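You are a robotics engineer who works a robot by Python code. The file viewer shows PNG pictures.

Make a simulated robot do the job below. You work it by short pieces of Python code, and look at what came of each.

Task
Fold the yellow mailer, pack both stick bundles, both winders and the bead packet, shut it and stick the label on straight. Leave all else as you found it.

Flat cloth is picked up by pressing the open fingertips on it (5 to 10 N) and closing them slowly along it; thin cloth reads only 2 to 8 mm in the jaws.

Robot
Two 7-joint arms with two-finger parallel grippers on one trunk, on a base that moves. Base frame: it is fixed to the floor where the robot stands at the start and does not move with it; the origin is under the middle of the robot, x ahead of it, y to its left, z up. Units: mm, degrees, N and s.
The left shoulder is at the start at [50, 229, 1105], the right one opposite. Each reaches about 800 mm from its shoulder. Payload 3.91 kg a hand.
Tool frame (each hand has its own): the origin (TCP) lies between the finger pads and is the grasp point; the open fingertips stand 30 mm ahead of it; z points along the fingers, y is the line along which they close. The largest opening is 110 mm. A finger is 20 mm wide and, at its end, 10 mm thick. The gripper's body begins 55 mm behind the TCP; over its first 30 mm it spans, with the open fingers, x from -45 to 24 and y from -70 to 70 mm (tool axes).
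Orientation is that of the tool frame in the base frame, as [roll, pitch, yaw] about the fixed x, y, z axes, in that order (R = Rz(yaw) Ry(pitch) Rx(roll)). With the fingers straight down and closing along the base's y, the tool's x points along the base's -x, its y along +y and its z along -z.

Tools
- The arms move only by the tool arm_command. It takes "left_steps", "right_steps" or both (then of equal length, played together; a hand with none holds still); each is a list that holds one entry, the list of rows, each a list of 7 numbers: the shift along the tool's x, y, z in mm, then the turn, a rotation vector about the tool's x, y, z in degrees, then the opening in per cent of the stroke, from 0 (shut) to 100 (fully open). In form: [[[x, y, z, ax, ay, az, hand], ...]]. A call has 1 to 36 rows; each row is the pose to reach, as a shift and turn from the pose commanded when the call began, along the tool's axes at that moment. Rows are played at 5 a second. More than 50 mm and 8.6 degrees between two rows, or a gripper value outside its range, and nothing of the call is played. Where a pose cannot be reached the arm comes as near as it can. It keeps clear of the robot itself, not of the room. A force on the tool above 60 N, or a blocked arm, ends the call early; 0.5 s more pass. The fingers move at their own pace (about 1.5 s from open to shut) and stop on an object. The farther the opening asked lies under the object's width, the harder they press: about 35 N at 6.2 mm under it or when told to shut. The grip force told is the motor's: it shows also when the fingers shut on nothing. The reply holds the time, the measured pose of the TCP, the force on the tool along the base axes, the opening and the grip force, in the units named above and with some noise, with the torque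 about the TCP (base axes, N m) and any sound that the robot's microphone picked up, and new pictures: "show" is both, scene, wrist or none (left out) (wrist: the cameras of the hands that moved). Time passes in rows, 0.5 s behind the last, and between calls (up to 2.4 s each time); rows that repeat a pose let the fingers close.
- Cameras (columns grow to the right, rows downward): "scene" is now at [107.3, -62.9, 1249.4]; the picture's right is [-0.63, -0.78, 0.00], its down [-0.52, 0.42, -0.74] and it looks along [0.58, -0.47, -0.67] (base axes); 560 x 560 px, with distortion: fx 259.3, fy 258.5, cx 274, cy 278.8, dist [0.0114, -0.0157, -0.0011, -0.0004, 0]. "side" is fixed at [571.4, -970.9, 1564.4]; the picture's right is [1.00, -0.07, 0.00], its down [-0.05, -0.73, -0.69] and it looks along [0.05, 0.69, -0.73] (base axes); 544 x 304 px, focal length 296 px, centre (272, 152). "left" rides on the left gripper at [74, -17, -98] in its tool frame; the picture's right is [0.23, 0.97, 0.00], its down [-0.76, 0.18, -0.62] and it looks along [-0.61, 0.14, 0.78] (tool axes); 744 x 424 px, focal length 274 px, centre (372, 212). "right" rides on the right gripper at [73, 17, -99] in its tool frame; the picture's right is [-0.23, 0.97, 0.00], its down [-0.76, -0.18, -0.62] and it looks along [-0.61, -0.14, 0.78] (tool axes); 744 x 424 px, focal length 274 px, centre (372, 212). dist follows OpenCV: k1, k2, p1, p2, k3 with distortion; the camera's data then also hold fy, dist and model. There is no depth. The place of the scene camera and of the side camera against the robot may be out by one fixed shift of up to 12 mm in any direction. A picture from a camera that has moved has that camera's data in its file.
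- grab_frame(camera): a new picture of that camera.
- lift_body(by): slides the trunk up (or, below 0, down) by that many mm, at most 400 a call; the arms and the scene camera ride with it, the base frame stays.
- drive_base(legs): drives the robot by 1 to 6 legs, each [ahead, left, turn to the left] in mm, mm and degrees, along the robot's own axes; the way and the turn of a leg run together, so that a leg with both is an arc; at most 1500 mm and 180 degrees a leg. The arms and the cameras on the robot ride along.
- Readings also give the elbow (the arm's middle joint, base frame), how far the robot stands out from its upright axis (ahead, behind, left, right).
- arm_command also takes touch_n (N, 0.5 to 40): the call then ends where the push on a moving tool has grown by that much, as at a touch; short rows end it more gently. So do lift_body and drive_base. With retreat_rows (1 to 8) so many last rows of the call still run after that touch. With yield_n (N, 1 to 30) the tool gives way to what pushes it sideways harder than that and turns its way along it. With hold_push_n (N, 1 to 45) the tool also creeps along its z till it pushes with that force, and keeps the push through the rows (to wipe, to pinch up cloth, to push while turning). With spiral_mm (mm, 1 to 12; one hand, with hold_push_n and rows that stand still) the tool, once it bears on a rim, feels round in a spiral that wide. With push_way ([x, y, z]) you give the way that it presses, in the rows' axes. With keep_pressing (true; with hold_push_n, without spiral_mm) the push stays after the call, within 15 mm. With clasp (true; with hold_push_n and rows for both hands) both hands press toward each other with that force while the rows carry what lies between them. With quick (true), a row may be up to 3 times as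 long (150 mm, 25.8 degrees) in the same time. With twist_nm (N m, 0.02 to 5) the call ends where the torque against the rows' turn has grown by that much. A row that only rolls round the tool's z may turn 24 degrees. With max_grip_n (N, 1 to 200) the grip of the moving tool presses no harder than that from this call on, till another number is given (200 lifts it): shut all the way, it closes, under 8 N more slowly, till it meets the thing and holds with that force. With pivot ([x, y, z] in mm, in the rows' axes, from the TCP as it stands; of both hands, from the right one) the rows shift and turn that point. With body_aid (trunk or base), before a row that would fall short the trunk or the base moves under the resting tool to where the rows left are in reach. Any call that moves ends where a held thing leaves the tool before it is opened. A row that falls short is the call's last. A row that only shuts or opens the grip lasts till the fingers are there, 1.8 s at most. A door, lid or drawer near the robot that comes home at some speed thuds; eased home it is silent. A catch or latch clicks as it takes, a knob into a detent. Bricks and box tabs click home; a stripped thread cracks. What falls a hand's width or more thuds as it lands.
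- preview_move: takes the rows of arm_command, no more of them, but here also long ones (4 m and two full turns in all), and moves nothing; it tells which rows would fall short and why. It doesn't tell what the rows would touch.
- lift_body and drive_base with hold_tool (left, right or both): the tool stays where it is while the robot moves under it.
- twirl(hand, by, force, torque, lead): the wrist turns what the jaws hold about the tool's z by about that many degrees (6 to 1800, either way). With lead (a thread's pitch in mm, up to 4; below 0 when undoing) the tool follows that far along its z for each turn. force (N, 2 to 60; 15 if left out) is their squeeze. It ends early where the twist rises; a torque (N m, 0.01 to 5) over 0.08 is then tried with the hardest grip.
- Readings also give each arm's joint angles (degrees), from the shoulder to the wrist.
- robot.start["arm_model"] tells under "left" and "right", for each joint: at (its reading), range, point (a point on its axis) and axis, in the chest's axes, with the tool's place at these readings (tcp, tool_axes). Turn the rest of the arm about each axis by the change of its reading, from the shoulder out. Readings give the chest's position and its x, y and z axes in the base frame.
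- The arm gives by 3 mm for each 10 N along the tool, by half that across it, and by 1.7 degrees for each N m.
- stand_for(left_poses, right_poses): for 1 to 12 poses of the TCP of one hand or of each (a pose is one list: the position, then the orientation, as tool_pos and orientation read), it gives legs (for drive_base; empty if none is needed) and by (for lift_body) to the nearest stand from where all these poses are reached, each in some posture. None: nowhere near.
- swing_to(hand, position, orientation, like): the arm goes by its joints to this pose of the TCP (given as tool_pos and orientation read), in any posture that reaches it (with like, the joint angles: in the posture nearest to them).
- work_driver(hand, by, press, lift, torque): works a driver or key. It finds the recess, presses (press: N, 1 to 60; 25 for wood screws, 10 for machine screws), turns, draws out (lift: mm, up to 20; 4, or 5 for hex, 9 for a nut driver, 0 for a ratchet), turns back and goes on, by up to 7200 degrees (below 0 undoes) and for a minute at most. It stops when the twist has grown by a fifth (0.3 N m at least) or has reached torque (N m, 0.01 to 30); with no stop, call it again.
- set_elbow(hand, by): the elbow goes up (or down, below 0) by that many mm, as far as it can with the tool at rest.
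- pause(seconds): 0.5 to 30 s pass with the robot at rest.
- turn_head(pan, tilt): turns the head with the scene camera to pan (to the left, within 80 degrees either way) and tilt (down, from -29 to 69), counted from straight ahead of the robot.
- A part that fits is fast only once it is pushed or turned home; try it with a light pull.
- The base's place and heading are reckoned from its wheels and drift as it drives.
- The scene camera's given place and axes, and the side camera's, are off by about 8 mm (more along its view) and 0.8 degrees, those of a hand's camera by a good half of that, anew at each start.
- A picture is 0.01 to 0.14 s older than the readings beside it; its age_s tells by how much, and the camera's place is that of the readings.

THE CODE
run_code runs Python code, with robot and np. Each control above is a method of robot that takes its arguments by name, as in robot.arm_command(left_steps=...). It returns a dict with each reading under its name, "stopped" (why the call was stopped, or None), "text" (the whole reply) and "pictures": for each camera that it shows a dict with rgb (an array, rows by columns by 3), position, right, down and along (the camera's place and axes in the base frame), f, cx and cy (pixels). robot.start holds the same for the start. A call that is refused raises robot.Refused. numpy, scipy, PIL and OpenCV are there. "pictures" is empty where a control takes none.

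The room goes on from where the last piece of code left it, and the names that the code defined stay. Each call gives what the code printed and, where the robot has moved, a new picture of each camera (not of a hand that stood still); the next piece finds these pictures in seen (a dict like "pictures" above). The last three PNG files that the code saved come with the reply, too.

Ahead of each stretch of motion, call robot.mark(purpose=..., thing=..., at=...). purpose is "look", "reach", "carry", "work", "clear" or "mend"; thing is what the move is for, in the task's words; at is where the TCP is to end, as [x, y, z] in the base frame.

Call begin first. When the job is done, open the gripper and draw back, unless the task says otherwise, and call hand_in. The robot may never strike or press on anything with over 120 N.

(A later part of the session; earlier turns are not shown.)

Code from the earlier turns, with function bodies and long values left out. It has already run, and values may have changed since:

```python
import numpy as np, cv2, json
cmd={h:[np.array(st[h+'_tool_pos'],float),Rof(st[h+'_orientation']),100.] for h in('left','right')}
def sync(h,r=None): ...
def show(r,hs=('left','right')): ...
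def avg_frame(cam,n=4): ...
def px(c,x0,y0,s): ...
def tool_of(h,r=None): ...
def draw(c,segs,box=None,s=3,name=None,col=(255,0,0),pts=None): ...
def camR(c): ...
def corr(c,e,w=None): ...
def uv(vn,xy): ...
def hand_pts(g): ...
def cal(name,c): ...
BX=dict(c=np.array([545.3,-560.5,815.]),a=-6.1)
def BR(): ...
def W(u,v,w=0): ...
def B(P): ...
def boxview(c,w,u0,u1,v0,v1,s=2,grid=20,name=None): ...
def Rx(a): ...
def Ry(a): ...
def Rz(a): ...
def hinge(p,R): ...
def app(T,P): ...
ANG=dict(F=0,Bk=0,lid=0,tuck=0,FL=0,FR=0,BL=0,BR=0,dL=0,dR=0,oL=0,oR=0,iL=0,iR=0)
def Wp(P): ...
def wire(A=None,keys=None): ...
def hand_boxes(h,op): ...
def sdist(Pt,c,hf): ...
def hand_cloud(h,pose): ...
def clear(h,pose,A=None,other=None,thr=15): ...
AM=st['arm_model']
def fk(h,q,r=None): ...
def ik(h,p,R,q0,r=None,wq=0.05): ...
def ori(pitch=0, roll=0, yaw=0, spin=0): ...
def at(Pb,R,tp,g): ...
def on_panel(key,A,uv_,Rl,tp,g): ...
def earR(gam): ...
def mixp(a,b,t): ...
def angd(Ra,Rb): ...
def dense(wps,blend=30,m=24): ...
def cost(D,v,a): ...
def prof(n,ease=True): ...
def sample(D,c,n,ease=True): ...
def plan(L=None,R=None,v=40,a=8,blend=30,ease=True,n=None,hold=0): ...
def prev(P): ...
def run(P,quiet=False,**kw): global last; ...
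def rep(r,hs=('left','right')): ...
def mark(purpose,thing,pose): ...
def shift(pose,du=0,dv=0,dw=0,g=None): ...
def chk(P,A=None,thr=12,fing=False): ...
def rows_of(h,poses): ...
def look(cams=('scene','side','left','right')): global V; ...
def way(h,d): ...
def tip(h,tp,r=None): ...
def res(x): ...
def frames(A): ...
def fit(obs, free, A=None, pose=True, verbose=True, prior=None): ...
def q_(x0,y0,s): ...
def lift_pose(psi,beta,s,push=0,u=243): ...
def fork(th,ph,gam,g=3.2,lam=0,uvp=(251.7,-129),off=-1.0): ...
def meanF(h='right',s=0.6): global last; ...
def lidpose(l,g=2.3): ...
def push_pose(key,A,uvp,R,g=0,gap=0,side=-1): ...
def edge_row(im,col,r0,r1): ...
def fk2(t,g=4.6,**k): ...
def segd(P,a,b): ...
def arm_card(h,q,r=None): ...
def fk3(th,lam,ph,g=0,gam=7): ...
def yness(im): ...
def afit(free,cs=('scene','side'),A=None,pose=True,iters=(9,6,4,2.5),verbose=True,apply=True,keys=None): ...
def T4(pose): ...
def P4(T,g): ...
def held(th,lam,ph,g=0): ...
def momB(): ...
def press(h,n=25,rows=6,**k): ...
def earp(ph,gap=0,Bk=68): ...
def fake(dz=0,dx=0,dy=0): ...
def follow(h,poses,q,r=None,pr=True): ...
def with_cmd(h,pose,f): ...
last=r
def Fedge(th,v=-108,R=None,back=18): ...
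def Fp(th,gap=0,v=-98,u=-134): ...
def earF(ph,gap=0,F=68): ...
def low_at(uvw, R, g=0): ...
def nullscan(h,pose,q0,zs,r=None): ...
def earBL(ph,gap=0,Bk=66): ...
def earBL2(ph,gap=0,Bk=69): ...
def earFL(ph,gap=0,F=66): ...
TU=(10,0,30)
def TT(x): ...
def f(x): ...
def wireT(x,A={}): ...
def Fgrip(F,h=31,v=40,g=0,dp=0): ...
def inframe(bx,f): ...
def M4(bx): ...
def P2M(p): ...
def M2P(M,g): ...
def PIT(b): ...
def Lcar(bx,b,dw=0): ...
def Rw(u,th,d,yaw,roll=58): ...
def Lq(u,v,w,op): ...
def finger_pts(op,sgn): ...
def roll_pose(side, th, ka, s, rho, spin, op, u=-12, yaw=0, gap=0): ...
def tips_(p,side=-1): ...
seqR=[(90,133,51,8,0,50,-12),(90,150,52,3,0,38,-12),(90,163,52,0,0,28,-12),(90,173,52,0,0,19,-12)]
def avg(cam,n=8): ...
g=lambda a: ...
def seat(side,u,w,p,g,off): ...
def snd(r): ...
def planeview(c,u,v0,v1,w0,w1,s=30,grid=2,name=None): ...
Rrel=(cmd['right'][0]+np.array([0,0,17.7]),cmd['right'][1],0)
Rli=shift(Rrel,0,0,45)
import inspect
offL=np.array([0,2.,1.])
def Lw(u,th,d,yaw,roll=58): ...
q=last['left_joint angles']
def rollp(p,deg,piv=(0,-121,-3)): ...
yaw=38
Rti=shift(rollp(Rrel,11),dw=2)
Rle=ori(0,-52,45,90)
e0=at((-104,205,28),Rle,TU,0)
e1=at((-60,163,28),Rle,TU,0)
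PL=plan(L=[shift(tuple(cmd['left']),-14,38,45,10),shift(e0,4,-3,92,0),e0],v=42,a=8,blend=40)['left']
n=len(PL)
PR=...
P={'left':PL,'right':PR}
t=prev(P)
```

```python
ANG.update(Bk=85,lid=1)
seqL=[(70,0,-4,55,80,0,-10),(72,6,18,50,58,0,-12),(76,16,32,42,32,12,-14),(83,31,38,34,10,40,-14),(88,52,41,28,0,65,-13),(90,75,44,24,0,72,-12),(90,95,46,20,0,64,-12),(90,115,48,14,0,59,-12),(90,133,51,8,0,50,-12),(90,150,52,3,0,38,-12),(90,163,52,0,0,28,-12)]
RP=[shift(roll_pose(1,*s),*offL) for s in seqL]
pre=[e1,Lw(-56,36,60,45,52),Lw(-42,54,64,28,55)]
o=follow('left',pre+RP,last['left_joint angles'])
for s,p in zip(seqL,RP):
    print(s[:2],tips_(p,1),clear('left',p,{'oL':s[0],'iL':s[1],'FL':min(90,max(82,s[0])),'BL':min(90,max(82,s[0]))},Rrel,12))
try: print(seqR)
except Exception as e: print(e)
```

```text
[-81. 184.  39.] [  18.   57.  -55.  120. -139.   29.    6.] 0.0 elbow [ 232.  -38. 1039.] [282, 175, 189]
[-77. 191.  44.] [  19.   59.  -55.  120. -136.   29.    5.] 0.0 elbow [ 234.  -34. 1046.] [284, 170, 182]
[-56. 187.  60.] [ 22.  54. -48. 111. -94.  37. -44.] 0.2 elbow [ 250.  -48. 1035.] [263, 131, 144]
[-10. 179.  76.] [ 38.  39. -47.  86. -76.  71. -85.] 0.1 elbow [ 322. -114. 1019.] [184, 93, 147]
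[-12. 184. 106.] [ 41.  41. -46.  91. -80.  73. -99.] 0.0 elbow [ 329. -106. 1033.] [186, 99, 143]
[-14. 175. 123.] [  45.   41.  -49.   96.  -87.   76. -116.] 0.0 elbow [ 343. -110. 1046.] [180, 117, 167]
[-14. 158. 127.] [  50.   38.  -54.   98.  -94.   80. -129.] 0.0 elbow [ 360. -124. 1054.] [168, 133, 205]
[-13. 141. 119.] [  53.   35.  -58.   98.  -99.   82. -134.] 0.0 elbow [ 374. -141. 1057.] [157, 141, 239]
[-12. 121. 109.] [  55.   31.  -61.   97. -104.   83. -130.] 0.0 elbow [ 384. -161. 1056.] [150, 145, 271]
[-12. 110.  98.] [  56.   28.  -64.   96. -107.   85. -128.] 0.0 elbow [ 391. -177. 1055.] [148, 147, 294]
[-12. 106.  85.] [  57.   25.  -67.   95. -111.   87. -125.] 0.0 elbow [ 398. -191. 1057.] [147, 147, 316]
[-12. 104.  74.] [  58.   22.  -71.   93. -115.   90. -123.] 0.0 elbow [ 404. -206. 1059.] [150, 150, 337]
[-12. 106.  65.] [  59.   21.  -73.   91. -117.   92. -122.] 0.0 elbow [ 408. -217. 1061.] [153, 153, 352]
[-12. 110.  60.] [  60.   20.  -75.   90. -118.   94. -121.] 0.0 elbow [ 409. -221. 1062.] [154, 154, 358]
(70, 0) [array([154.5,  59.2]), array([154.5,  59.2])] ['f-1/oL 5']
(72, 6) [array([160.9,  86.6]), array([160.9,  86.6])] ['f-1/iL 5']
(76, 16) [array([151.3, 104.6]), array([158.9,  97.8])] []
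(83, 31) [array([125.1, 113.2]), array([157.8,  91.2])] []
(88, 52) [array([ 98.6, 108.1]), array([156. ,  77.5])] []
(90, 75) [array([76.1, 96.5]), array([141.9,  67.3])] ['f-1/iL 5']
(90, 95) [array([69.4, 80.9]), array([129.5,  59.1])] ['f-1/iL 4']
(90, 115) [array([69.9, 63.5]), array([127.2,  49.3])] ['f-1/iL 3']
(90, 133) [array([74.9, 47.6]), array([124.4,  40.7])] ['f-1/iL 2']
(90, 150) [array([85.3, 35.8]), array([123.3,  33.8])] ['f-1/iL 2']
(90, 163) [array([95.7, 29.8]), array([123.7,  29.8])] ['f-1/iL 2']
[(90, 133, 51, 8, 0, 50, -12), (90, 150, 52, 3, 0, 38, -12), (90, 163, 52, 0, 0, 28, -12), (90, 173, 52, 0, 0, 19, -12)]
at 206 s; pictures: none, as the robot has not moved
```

```python
P1=plan(L=[e1],v=22,n=4)['left']
P2=with_cmd('left',e1,lambda:plan(L=[pre[1]],n=7)['left'])
P3=with_cmd('left',pre[1],lambda:plan(L=[pre[2],RP[0]],v=14,a=6.5,blend=10)['left'])
Rdn=shift(Rrel,dw=-2)
PR=[tuple(cmd['right'])]*len(P1)+plan(R=[Rdn],n=7)['right']+[Rdn]*len(P3)
P={'left':P1+P2+P3,'right':PR}; print(len(P1),len(P2),len(P3))
t=prev(P)
if 'every row' in t:
    mark('work','mailer left side wall',RP[0])
    r=run(P); snd(r)
    look(); ANG.update(oL=70,iL=0)
    draw(V['scene'],wire(),(90,200,370,480),4,'a.png'); draw(V['left'],wire(),None,1.6,'b.png'); draw(V['side'],wire(),(160,120,330,304),5,'c.png')
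```

```text
4 7 10
21 rows: every row is in reach
t 210.4 stopped: None
  | left joints allow a turn about the tool's z of: [80.0, -310.0]
  | right joints allow a turn about the tool's z of: [290.0, -110.0]
  left box [-13.1 182.4  79.8] err [-3.1  3.4  3.4] 1.9 F [-6.8  6.7  3.5] T [-0.18 -0.5   0.5 ] op 0.0 gf 26.9 q [ 44.  45. -59.  88. -67.  62. -88.]
  right box [  14.4 -121.4   37.4] err [ 0.3 -8.   2. ] 4.8 F [ 6.3 -9.1  4.6] T [-0.56  1.31 -2.02] op 14.3 gf 35.0 q [  42.   42.  -67.  114. -152.   86. -106.]
SOUND: []
at 210 s; pictures: scene, right, left, side, a.png, b.png, c.png
```

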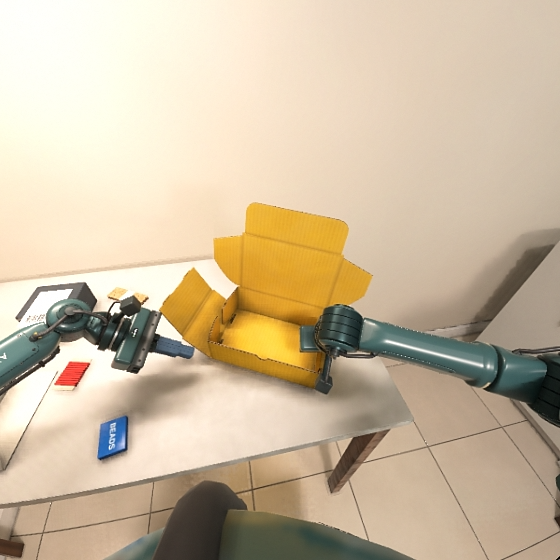

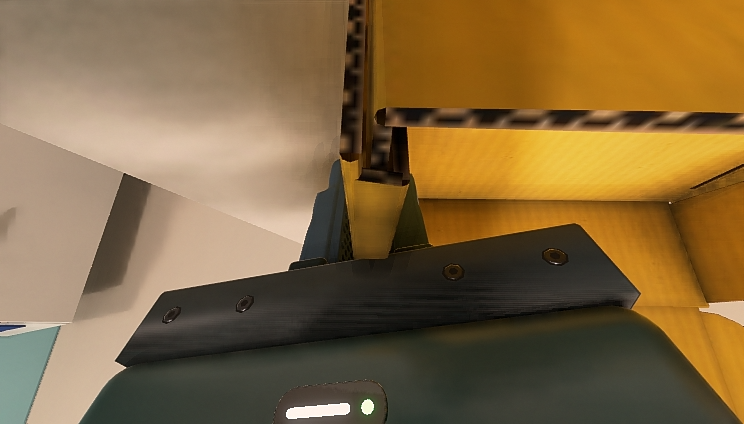

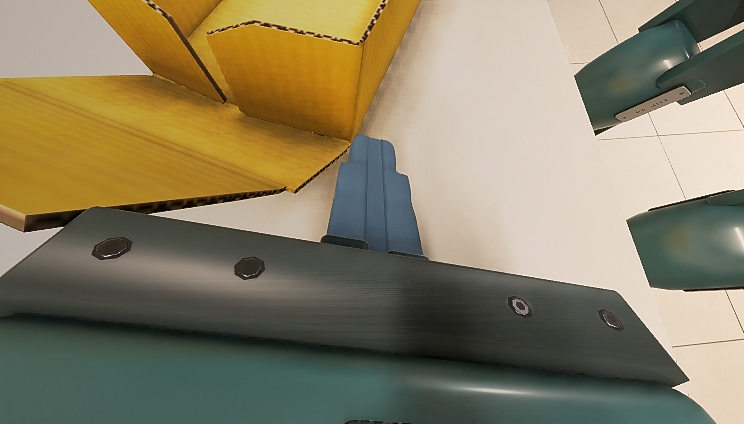

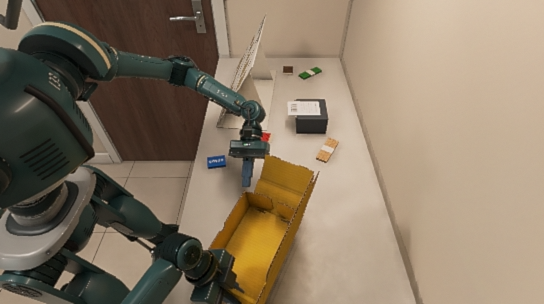

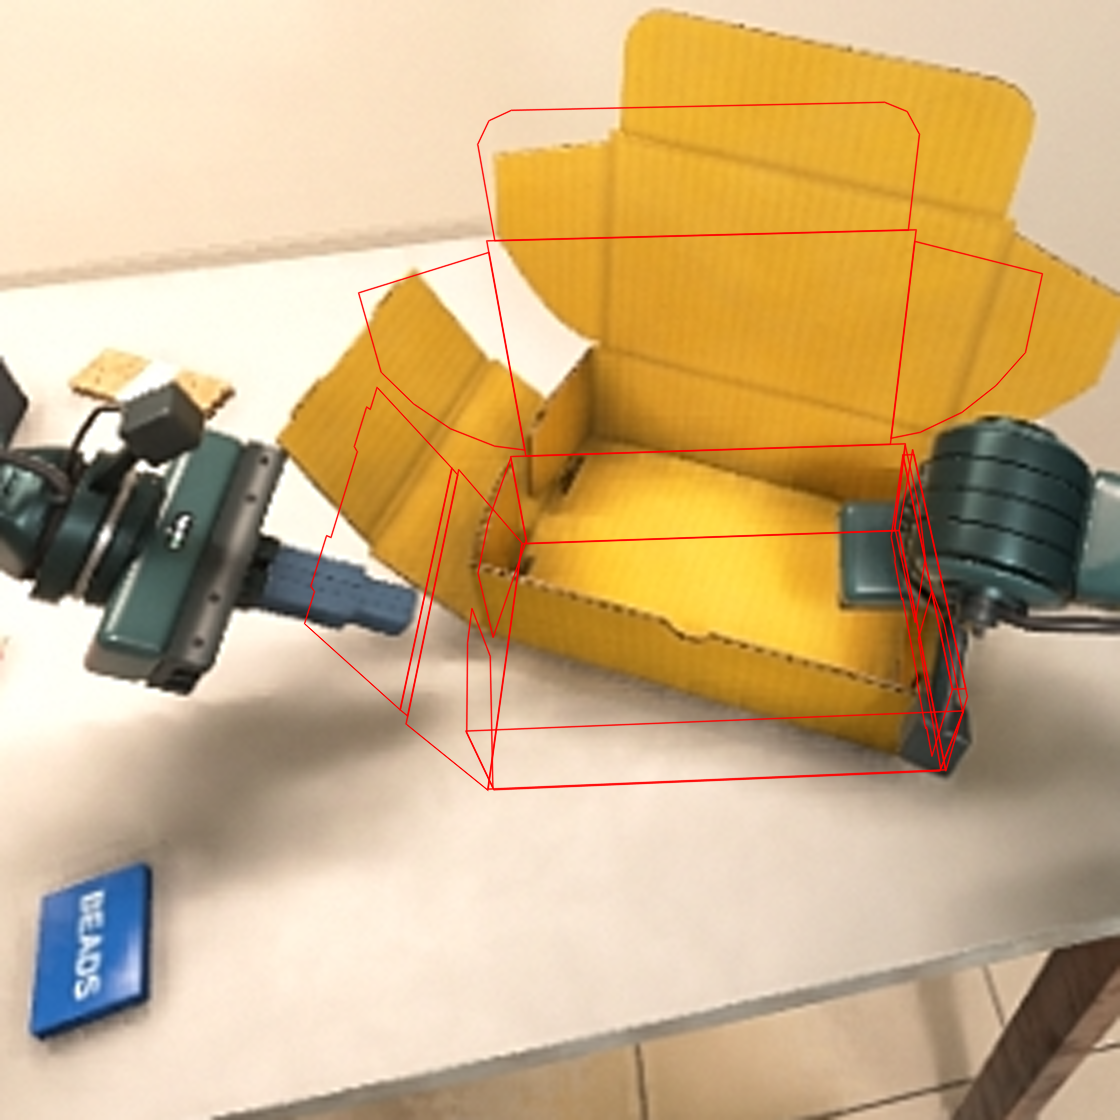

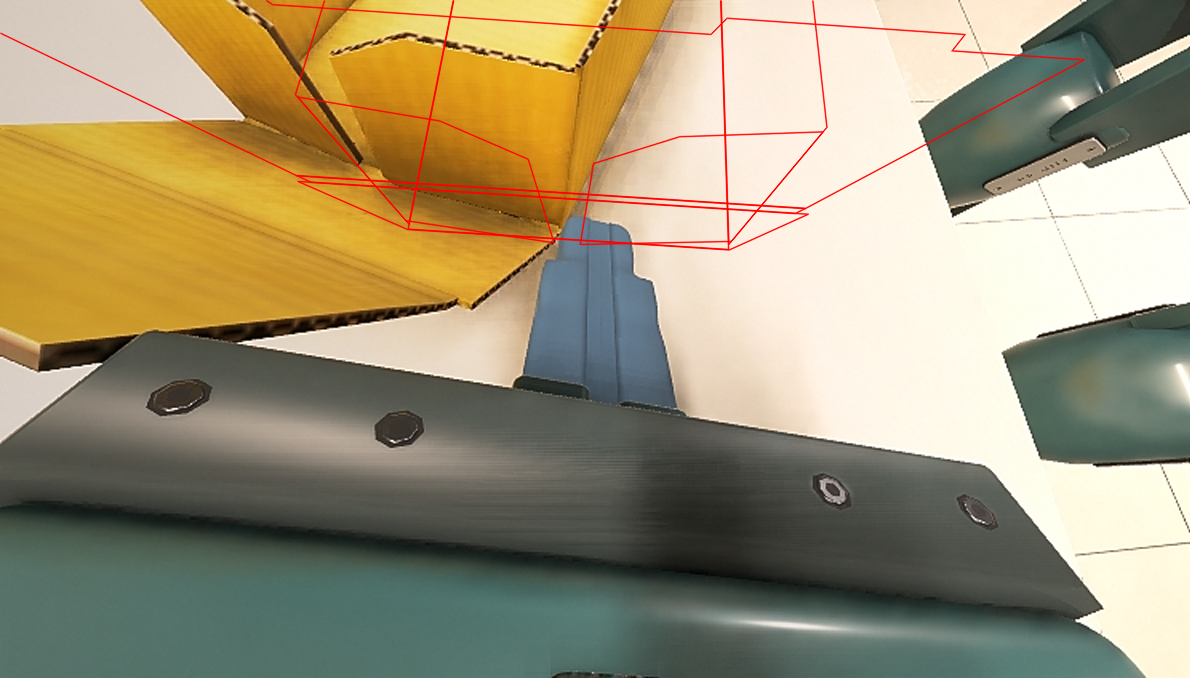

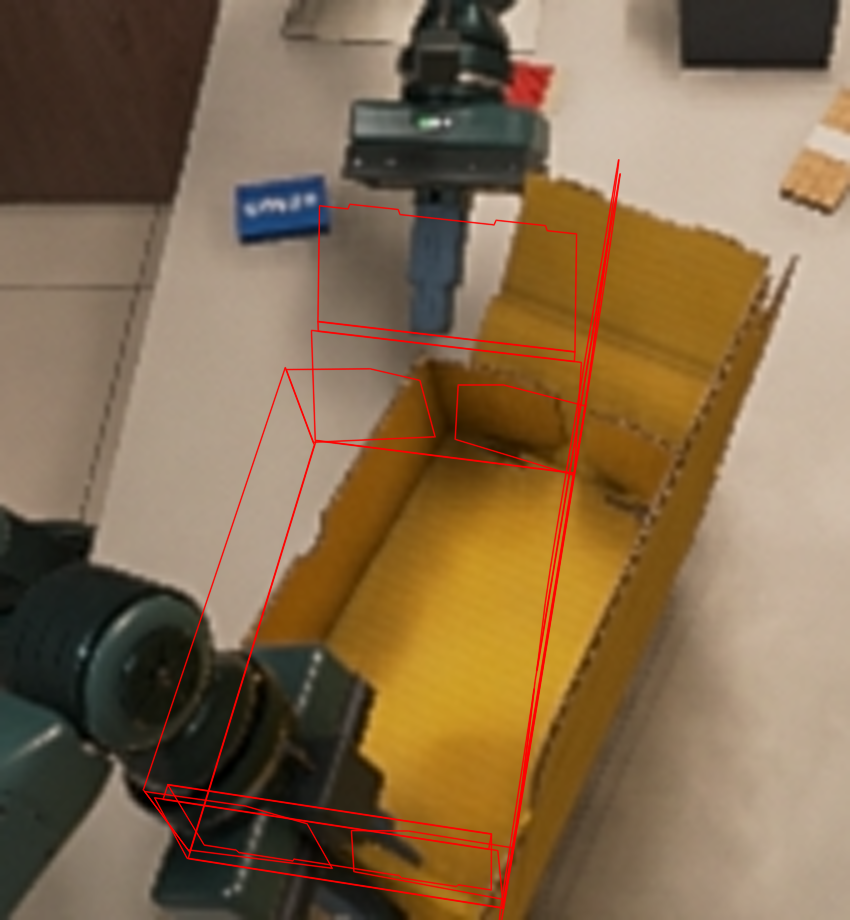

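```python
Rle=ori(0,-64,40,90)
e0=at((-112,200,52),Rle,TU,0)
mid=mixp(tuple(cmd['left']),e0,.5); mid=shift(mid,-8,-4,4)
P=plan(L=[mid,e0],v=16,a=6,blend=30,hold=1)
o=follow('left',P['left'][::2]+[e0],last['left_joint angles'])
print({k:B(c)[:,2].min().round() for k,c in hand_cloud('left',e0).items()})
t=prev(P)
if 'every row' in t:
    mark('mend','mailer left side wall',e0)
    r=run(P); snd(r); meanF('right')
    look(); ANG.update(oL=22,iL=0)
    draw(V['scene'],wire(),(90,200,370,480),4,'a.png'); draw(V['left'],wire(),None,1.6,'b.png'); draw(V['side'],wire(),(160,120,330,304),5,'c.png')
```

```text
[-16. 181.  76.] [ 44.  45. -60.  88. -67.  62. -87.] 0.0 elbow [ 329.  -93. 1048.] [196, 88, 141]
[-41. 187.  74.] [ 38.  52. -58.  97. -66.  51. -82.] 0.0 elbow [ 297.  -64. 1052.] [229, 93, 122]
[-69. 195.  71.] [ 31.  59. -58. 106. -66.  39. -77.] 0.0 elbow [ 264.  -36. 1064.] [267, 106, 115]
[-95. 205.  66.] [ 23.  66. -58. 114. -65.  25. -74.] 0.0 elbow [ 234.  -15. 1081.] [305, 123, 123]
[-120.  218.   59.] [ 14.  71. -56. 120. -61.  11. -75.] 0.0 elbow [ 207.   -1. 1097.] [337, 143, 143]
[-132.  224.   56.] [  5.  72. -51. 122. -58.   5. -78.] 0.1 elbow [ 191.    4. 1100.] [353, 157, 157]
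[-132.  224.   56.] [  5.  72. -51. 122. -58.   5. -78.] 0.0 elbow [ 191.    4. 1100.] [353, 157, 157]
{'f-1': np.float64(34.0), 'g-1': np.float64(45.0), 'f+1': np.float64(34.0), 'g+1': np.float64(45.0), 'body': np.float64(40.0), 'cam': np.float64(143.0), 'carm': np.float64(126.0), 'cyl': np.float64(69.0), 'wr': np.float64(73.0)}
12 rows: every row is in reach
t 213.3 stopped: None
  | left joints allow a turn about the tool's z of: [110.0, -360.0]
  left box [-134.   223.9   56.2] err [-1.9 -0.2  0. ] 0.2 F [-0.3 -0.3 -0.3] T [0.01 0.04 0.  ] op 0.0 gf 27.4 q [  6.  73. -52. 122. -58.   5. -77.]
  right box [  11.9 -113.9   38.6] err [-2.1 -0.4  3.2] 0.8 F [0.2 2.9 5. ] T [-0.04  0.59 -0.19] op 9.2 gf 35.1 
SOUND: []
mean F [0.01 2.25 6.  ] T [-0.06  0.57 -0.21] op 9.2 35.4
at 214 s; pictures: scene, right, left, side, a.png, b.png, c.png
```

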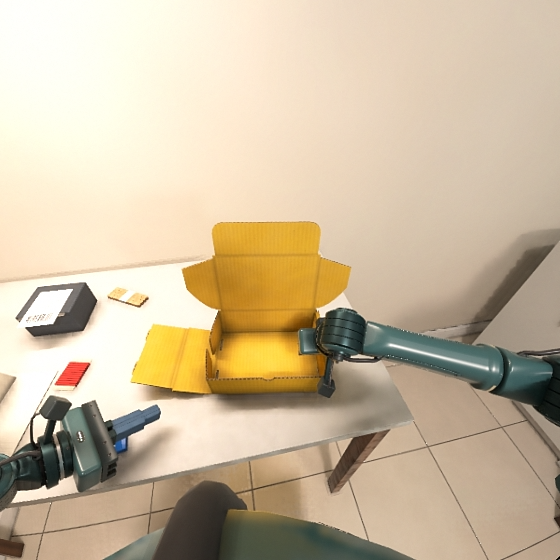

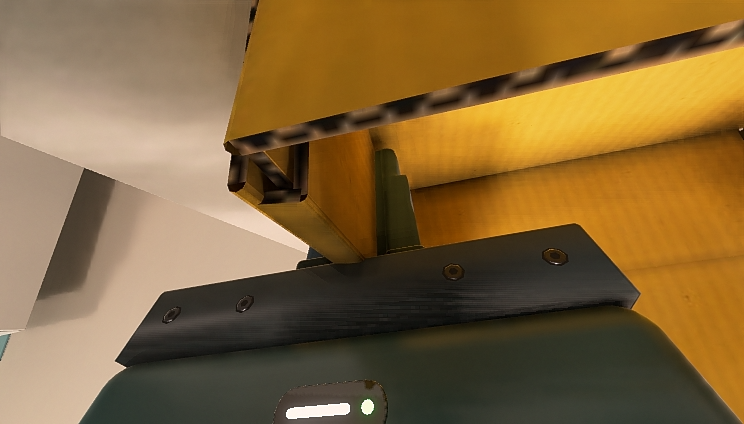

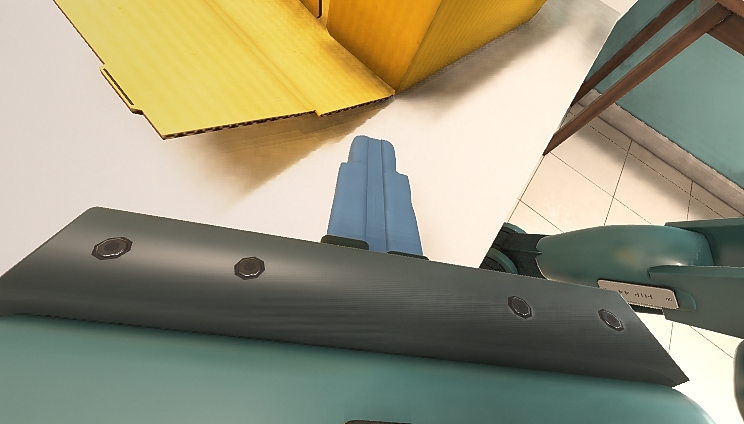

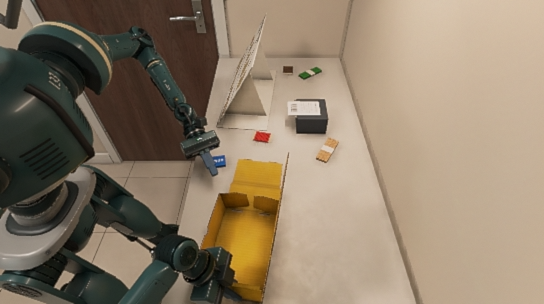

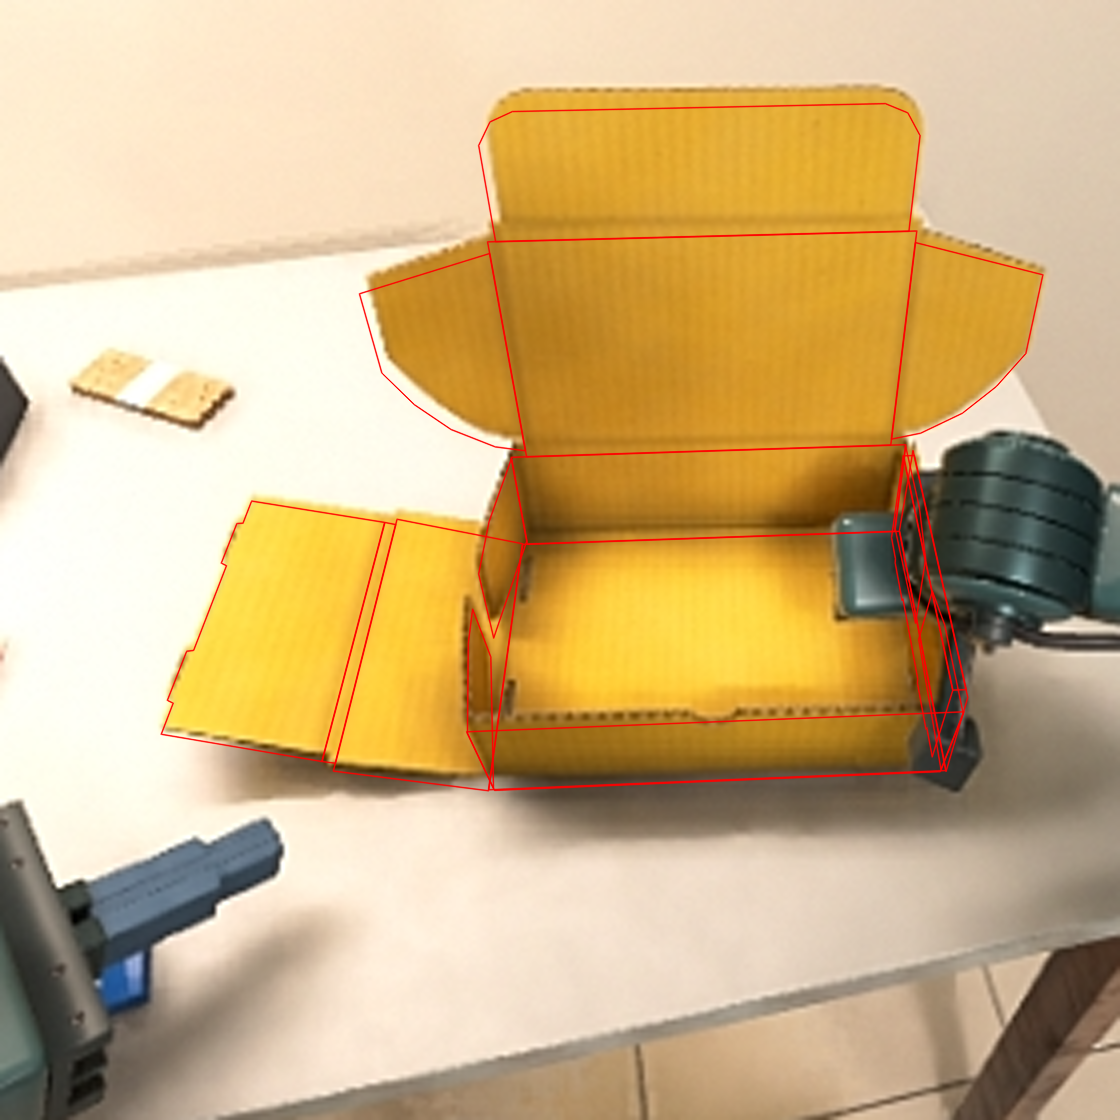

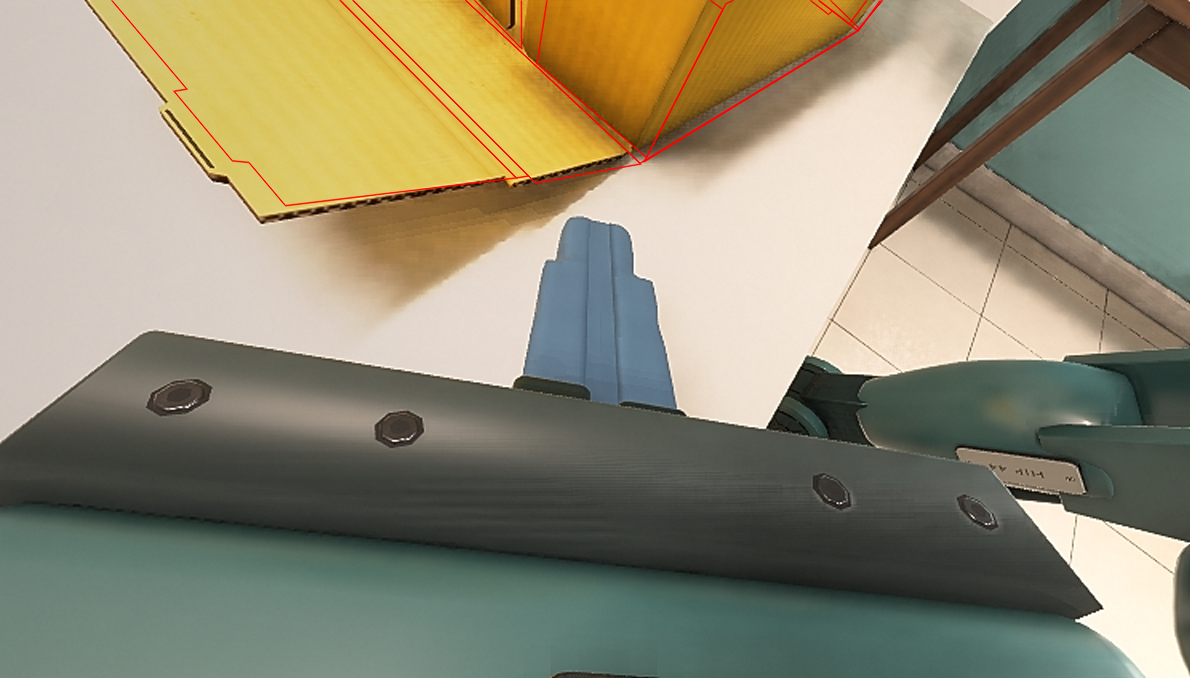

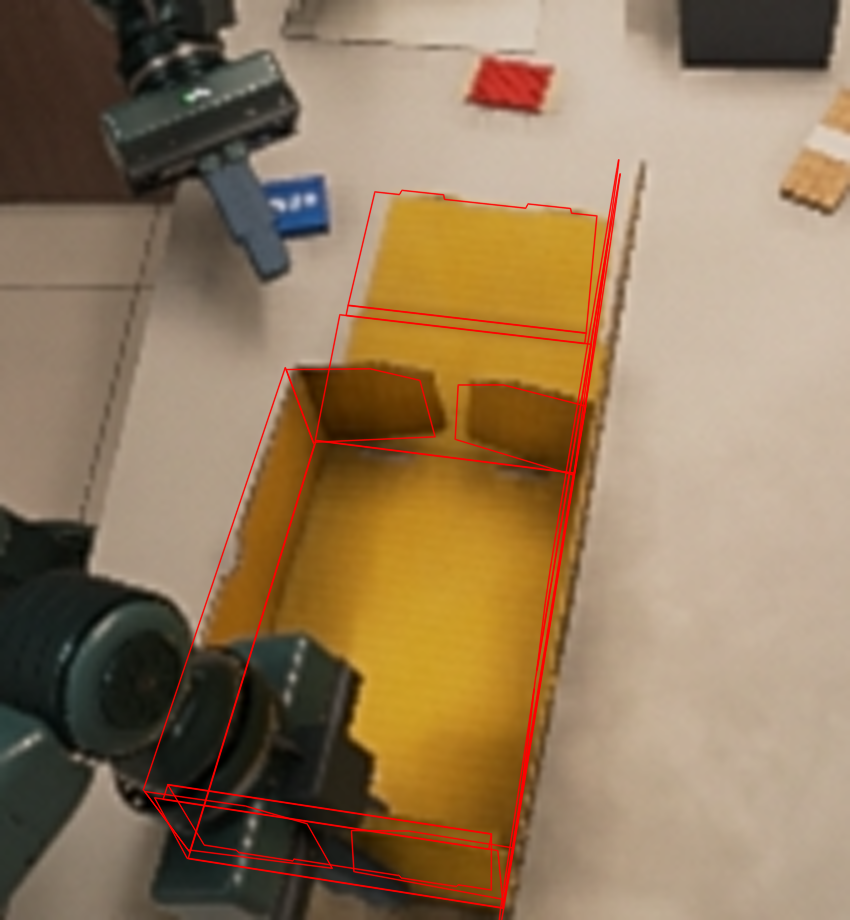

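```python
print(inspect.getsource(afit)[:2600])
BX0=dict(c=BX['c'].copy(),a=BX['a'])
BX['c']=W(4,0,0); BX['a']=BX0['a']-1.5; ANG.update(oL=24,Bk=84,lid=1)
x=afit(['oL','Bk'],keys=['oL','iL','lid','tuck','dL','dR'])
print(BX,ANG)
draw(V['scene'],wire(),(90,200,370,480),4,'a.png'); draw(V['left'],wire(),None,1.6,'b.png'); draw(V['right'],wire(),None,1.6,'c.png')
```

```text
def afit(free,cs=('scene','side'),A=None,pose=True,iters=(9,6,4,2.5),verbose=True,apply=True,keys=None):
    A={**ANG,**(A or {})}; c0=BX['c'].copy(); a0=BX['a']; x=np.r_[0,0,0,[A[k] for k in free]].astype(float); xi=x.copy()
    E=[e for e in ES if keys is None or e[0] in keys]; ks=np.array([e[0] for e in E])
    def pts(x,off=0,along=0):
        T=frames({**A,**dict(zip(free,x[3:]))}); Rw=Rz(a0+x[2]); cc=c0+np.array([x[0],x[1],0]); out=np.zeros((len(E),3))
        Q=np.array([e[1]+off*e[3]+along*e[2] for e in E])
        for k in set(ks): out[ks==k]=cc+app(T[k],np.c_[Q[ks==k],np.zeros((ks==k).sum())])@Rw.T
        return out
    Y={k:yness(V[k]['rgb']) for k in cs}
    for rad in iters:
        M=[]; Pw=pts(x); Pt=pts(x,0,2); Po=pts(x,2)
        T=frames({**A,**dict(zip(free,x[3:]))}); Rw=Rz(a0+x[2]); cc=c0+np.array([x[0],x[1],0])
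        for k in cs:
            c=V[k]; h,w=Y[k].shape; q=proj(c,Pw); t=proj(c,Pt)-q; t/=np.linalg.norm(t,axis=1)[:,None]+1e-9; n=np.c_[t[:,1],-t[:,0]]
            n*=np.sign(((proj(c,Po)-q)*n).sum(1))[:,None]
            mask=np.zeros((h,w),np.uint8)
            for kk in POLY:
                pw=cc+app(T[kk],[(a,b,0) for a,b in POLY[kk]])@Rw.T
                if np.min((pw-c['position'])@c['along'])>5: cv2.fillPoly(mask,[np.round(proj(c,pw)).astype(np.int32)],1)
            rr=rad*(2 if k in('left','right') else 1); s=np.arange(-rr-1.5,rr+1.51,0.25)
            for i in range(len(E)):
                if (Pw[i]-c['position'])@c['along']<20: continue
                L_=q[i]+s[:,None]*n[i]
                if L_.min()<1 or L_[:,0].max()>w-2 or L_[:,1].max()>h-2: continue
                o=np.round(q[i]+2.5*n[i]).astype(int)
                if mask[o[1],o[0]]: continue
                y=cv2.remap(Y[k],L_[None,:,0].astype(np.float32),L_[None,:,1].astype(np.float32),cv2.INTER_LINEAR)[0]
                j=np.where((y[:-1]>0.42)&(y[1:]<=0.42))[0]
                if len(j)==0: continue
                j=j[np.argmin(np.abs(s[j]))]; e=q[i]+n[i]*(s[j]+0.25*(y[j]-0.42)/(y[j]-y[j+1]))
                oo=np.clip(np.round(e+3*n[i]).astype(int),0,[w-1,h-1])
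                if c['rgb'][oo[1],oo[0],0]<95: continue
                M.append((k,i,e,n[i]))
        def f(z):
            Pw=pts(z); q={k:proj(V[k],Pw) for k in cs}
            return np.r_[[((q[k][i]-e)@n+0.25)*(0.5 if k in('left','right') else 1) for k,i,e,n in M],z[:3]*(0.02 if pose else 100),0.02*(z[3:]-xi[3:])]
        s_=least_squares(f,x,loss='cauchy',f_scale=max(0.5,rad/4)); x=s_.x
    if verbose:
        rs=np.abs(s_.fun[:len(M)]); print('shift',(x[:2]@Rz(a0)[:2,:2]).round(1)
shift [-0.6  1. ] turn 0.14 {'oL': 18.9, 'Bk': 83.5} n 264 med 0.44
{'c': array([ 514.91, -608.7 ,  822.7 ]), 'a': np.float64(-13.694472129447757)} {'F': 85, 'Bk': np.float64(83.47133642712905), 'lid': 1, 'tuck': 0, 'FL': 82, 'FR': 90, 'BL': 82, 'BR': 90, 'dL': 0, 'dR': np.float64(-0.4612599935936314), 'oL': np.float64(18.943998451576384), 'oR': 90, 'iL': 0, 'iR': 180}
at 214 s; pictures: a.png, b.png, c.png
```

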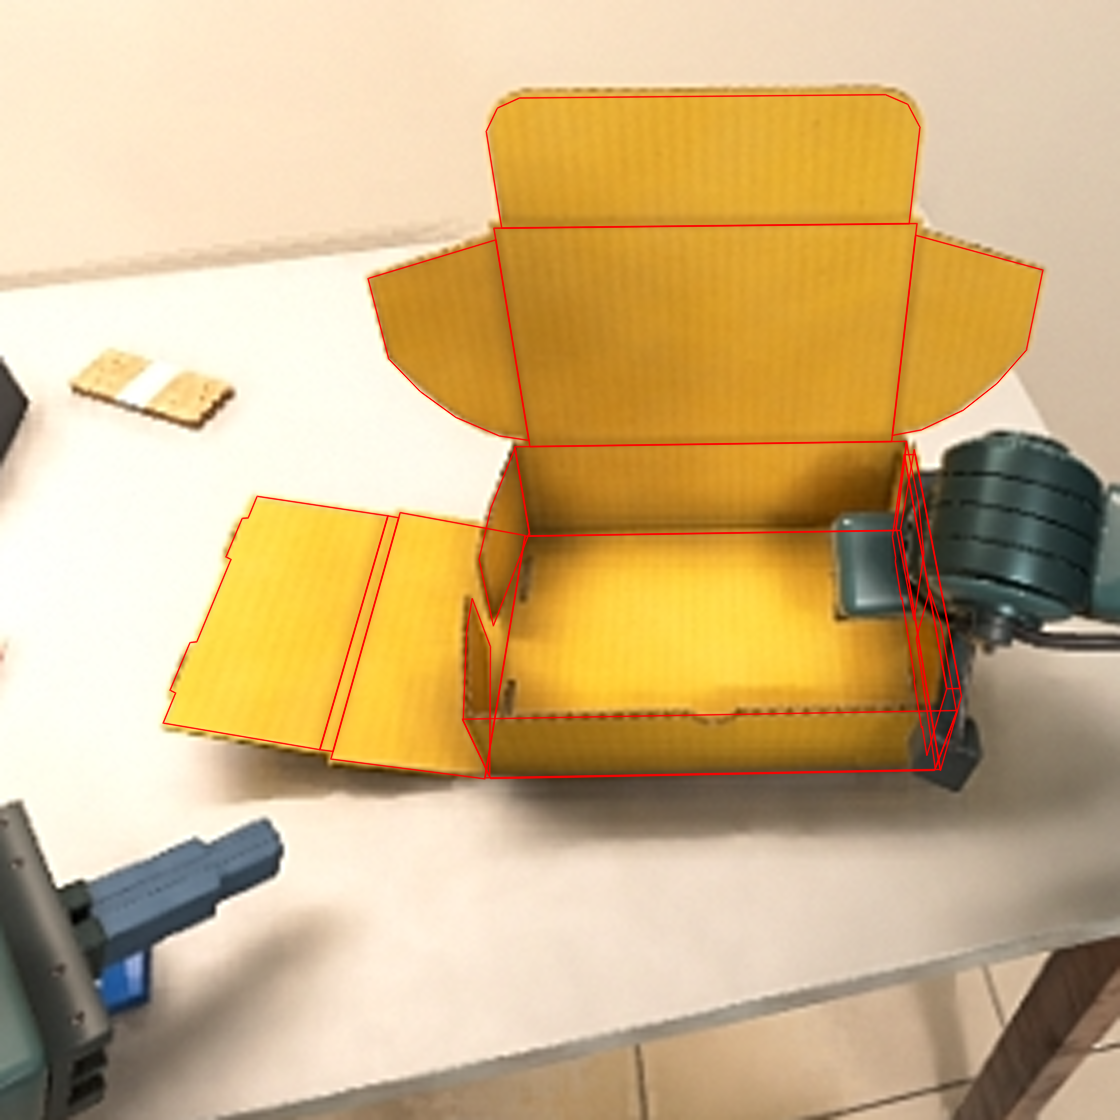

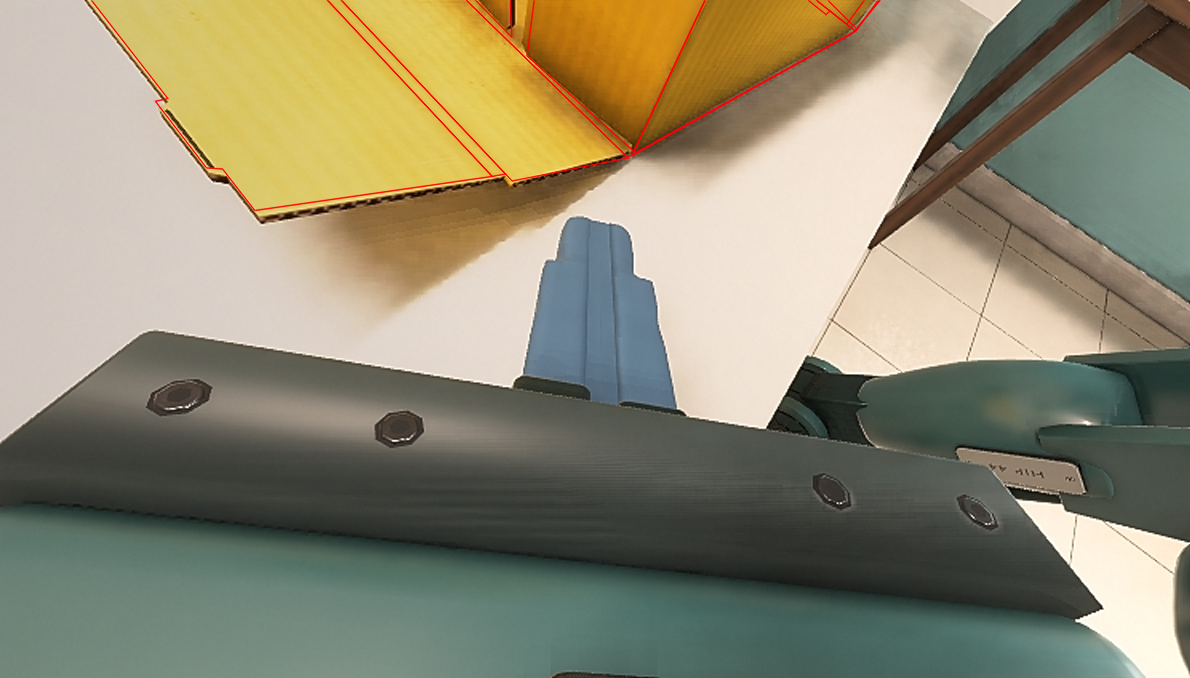

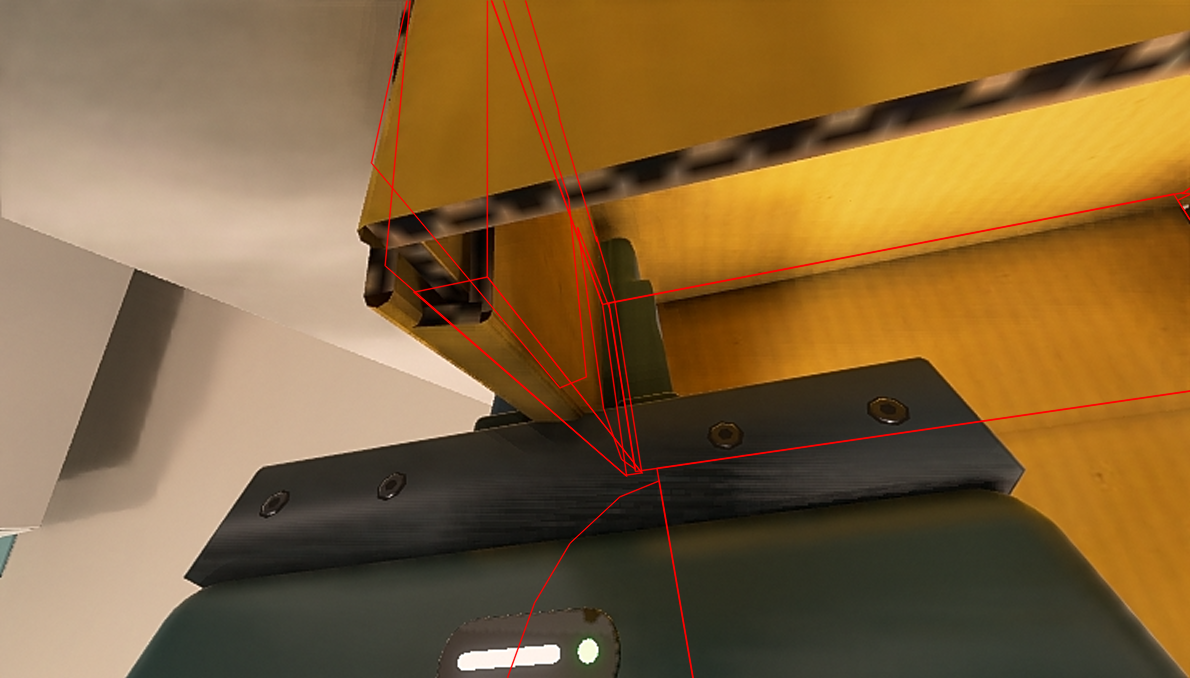

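```python
def dense_hand(h,pose):
    p,R,g=pose; out={}
    for k,(c,hf) in hand_boxes(h,g*1.1).items():
        ax=[np.linspace(-a,a,max(2,int(2*a/5)+1)) for a in hf]
        G=np.stack(np.meshgrid(*ax,indexing='ij'),-1).reshape(-1,3); G=G[(np.abs(np.abs(G)-np.array(hf))<1e-6).any(1)]
        out[k]=B(p+(np.array(c)+G)@R.T)
    return out
def panel_req(pose,H,th0=19):
    D=dense_hand('left',pose); res={}
    for k,Q in D.items():
        dv=Q[:,1]-118; dw=Q[:,2]-H; r_=np.hypot(dv,dw); an=np.degrees(np.arctan2(dw,dv)+np.arcsin(np.clip(3/r_,0,1)))
        ins=(r_<166)&(Q[:,0]>-78); near=(r_<170)&(Q[:,0]>-92)&~ins
        res[k]=(an[ins].max() if ins.any() else -99,an[near].max() if near.any() else -99)
    kk=max(res,key=lambda k:res[k][0]); th=max(th0,res[kk][0])
    return round(th,1),kk,{k:(round(a-th),round(b-th)) for k,(a,b) in res.items() if max(a,b)>th-8}
H=62
e1=Lw(-45,45,68,38,64); e2=Lw(-45,62,68,38,62); e3=Lw(-44,78,68,34,59)
seqL=[(85,0,8,54,72,0,-26,14),(87,8,24,47,48,4,-15,2),(89,20,34,40,26,18,-14),(90,34,39,33,8,44,-14),(90,52,41,28,0,65,-13),(90,75,44,24,0,72,-12),(90,95,46,20,0,64,-12),(90,115,48,14,0,59,-12),(90,133,51,8,0,50,-12),(90,150,52,3,0,38,-12),(90,163,52,0,0,28,-12)]
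RP=[shift(roll_pose(1,*s),*offL) for s in seqL]
for t_ in np.linspace(0,1,5): print('in',panel_req(mixp(tuple(cmd['left']),e1,t_),H))
for h_ in(50,35,20,10,0): print('down',h_,panel_req(e1,h_))
for a_,b_ in((e1,e2),(e2,e3),(e3,RP[0])):
    for t_ in(.33,.66,1): print('arc',panel_req(mixp(a_,b_,t_),0))
print({k:c[:,2].min().round() for k,c in dense_hand('left',e1).items()})
o=follow('left',[e1,e2,e3]+RP[:5],last['left_joint angles'])
for s,p in zip(seqL[:5],RP):
    print(s[:2],tips_(p,1),clear('left',p,{'oL':s[0],'iL':s[1],'FL':min(90,max(82,s[0])),'BL':min(90,max(82,s[0]))},Rrel,12))
```

```text
in (19, 'f-1', {})
in (19, 'f-1', {})
in (19, 'body', {'body': (-5, -3)})
in (19, 'body', {'body': (-3, -1), 'cam': (-118, 29)})
in (np.float64(51.2), 'cam', {'cam': (0, 3)})
down 50 (np.float64(48.4), 'cam', {'cam': (0, 8)})
down 35 (np.float64(29.2), 'body', {'g-1': (-6, -4), 'f+1': (-7, -128), 'g+1': (-5, -3), 'body': (0, 2), 'cam': (-128, 25)})
down 20 (np.float64(34.7), 'g+1', {'f-1': (-4, -134), 'g-1': (-4, -4), 'f+1': (-1, -134), 'g+1': (0, 0), 'body': (0, 2), 'cam': (-134, 11)})
down 10 (np.float64(41.7), 'f+1', {'f-1': (-4, -141), 'g-1': (-5, -6), 'f+1': (0, -141), 'g+1': (-1, -2), 'body': (-4, -2)})
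down 0 (np.float64(48.2), 'f+1', {'f-1': (-4, -147), 'g-1': (-7, -9), 'f+1': (0, -147), 'g+1': (-2, -4), 'body': (-7, -5)})
arc (np.float64(54.0), 'f+1', {'f-1': (-4, -153), 'f+1': (0, -153), 'g+1': (-3, -6), 'body': (-10, -7)})
arc (np.float64(59.8), 'f+1', {'f-1': (-4, -159), 'f+1': (0, -159), 'g+1': (-4, -7)})
arc (np.float64(65.5), 'f+1', {'f-1': (-5, -165), 'f+1': (0, -165), 'g+1': (-5, -9)})
arc (np.float64(70.8), 'f+1', {'f-1': (-5, -170), 'f+1': (0, -170), 'g+1': (-7, -10)})
arc (np.float64(76.0), 'f+1', {'f-1': (-5, -175), 'f+1': (0, -175), 'g+1': (-8, -13)})
arc (np.float64(81.1), 'f+1', {'f-1': (-5, -180), 'f+1': (0, -180)})
arc (np.float64(82.9), 'f+1', {'f-1': (-3, -182), 'f+1': (0, -182)})
arc (np.float64(83.7), 'f+1', {'f-1': (-1, -183), 'f+1': (0, -183)})
arc (np.float64(83.8), 'f+1', {'f-1': (0, -183), 'f+1': (0, -183)})
{'f-1': np.float64(29.0), 'g-1': np.float64(40.0), 'f+1': np.float64(29.0), 'g+1': np.float64(40.0), 'body': np.float64(35.0), 'cam': np.float64(138.0), 'carm': np.float64(121.0), 'cyl': np.float64(64.0), 'wr': np.float64(68.0)}
[-64. 195.  51.] [ 27.  61. -64. 110. -75.  13. -57.] 0.2 elbow [ 251.  -30. 1063.] [279, 127, 135]
[-64. 179.  65.] [ 27.  59. -61. 114. -99.  17. -32.] 0.2 elbow [ 254.  -34. 1058.] [273, 143, 155]
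[-61. 163.  74.] [  31.   57.  -62.  114. -101.   24.  -29.] 0.0 elbow [ 268.  -42. 1055.] [258, 148, 168]
[-32. 161. 102.] [ 40.  48. -56. 102. -79.  52. -74.] 0.1 elbow [ 311.  -76. 1048.] [213, 116, 153]
[-16. 157. 117.] [  49.   42.  -58.   94.  -79.   68. -103.] 0.1 elbow [ 350. -106. 1058.] [180, 114, 173]
[-14. 148. 126.] [  54.   39.  -60.   95.  -85.   72. -119.] 0.0 elbow [ 367. -119. 1068.] [169, 125, 199]
[-14. 142. 126.] [  57.   38.  -63.   96.  -90.   75. -131.] 0.0 elbow [ 378. -128. 1077.] [163, 134, 224]
[-13. 137. 118.] [  59.   36.  -66.   96.  -94.   77. -136.] 0.0 elbow [ 387. -139. 1081.] [157, 138, 243]
(85, 0) [array([137.4,  84.1]), array([137.4,  84.1])] []
(87, 8) [array([134.4,  97.8]), array([136.1,  95.9])] []
(89, 20) [array([122.3, 108.6]), array([134.7,  98.2])] []
(90, 34) [array([107.8, 112.3]), array([144.4,  88.5])] []
(90, 52) [array([ 94.4, 107.2]), array([151.8,  76.7])] []
at 214 s; pictures: none, as the robot has not moved
```

```python
H=68
e1=Lw(-45,44,68,38,66)
for t_ in np.linspace(0,1,5): print('in',panel_req(mixp(tuple(cmd['left']),e1,t_),H))
print({k:c[:,2].min().round() for k,c in dense_hand('left',e1).items()})
Rdn=tuple(cmd['right']); Rli=shift(Rdn,dw=H+2)
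PR=plan(R=[Rli],n=6)['right']; PL=plan(L=[e1],n=6)['left']
P={'left':[tuple(cmd['left'])]*3+PL,'right':PR+[Rli]*3}
t=prev(P)
if 'every row' in t:
    mark('reach','mailer left side wall',e1)
    r=run(P); snd(r)
    look()
    sv=BX['c'].copy(); BX['c']=sv+[0,0,H]
    draw(V['scene'],wire(),(90,180,370,460),4,'a.png'); draw(V['left'],wire(),None,1.6,'b.png'); draw(V['side'],wire(),(160,120,330,304),5,'c.png'); BX['c']=sv
```

```text
in (19, 'f-1', {})
in (19, 'f-1', {})
in (19, 'body', {'body': (-8, -6)})
in (19, 'body', {'body': (-6, -4), 'cam': (-118, 26)})
in (np.float64(46.9), 'cam', {'cam': (0, 3)})
{'f-1': np.float64(28.0), 'g-1': np.float64(38.0), 'f+1': np.float64(28.0), 'g+1': np.float64(38.0), 'body': np.float64(30.0), 'cam': np.float64(134.0), 'carm': np.float64(115.0), 'cyl': np.float64(58.0), 'wr': np.float64(61.0)}
9 rows: every row is in reach
t 216.0 stopped: None
  | left joints allow a turn about the tool's z of: [110.0, -360.0]
  | right joints allow a turn about the tool's z of: [300.0, -110.0]
  left box [-66.4 194.1  49.2] err [-2.  -1.7  0.1] 0.1 F [0.6 0.1 0.3] T [ 0.01 -0.02  0.07] op 0.0 gf 27.7 q [ 26.  60. -64. 109. -64.  12. -69.]
  right box [   9.7 -116.5  106. ] err [-3.5 -2.4  0.6] 0.4 F [-0.1  0.2 -1.4] T [-0.11  0.02 -0.01] op 8.8 gf 34.7 q [  46.   45.  -63.  122. -146.   91. -109.]
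SOUND: []
at 216 s; pictures: scene, right, left, side, a.png, b.png, c.png
```

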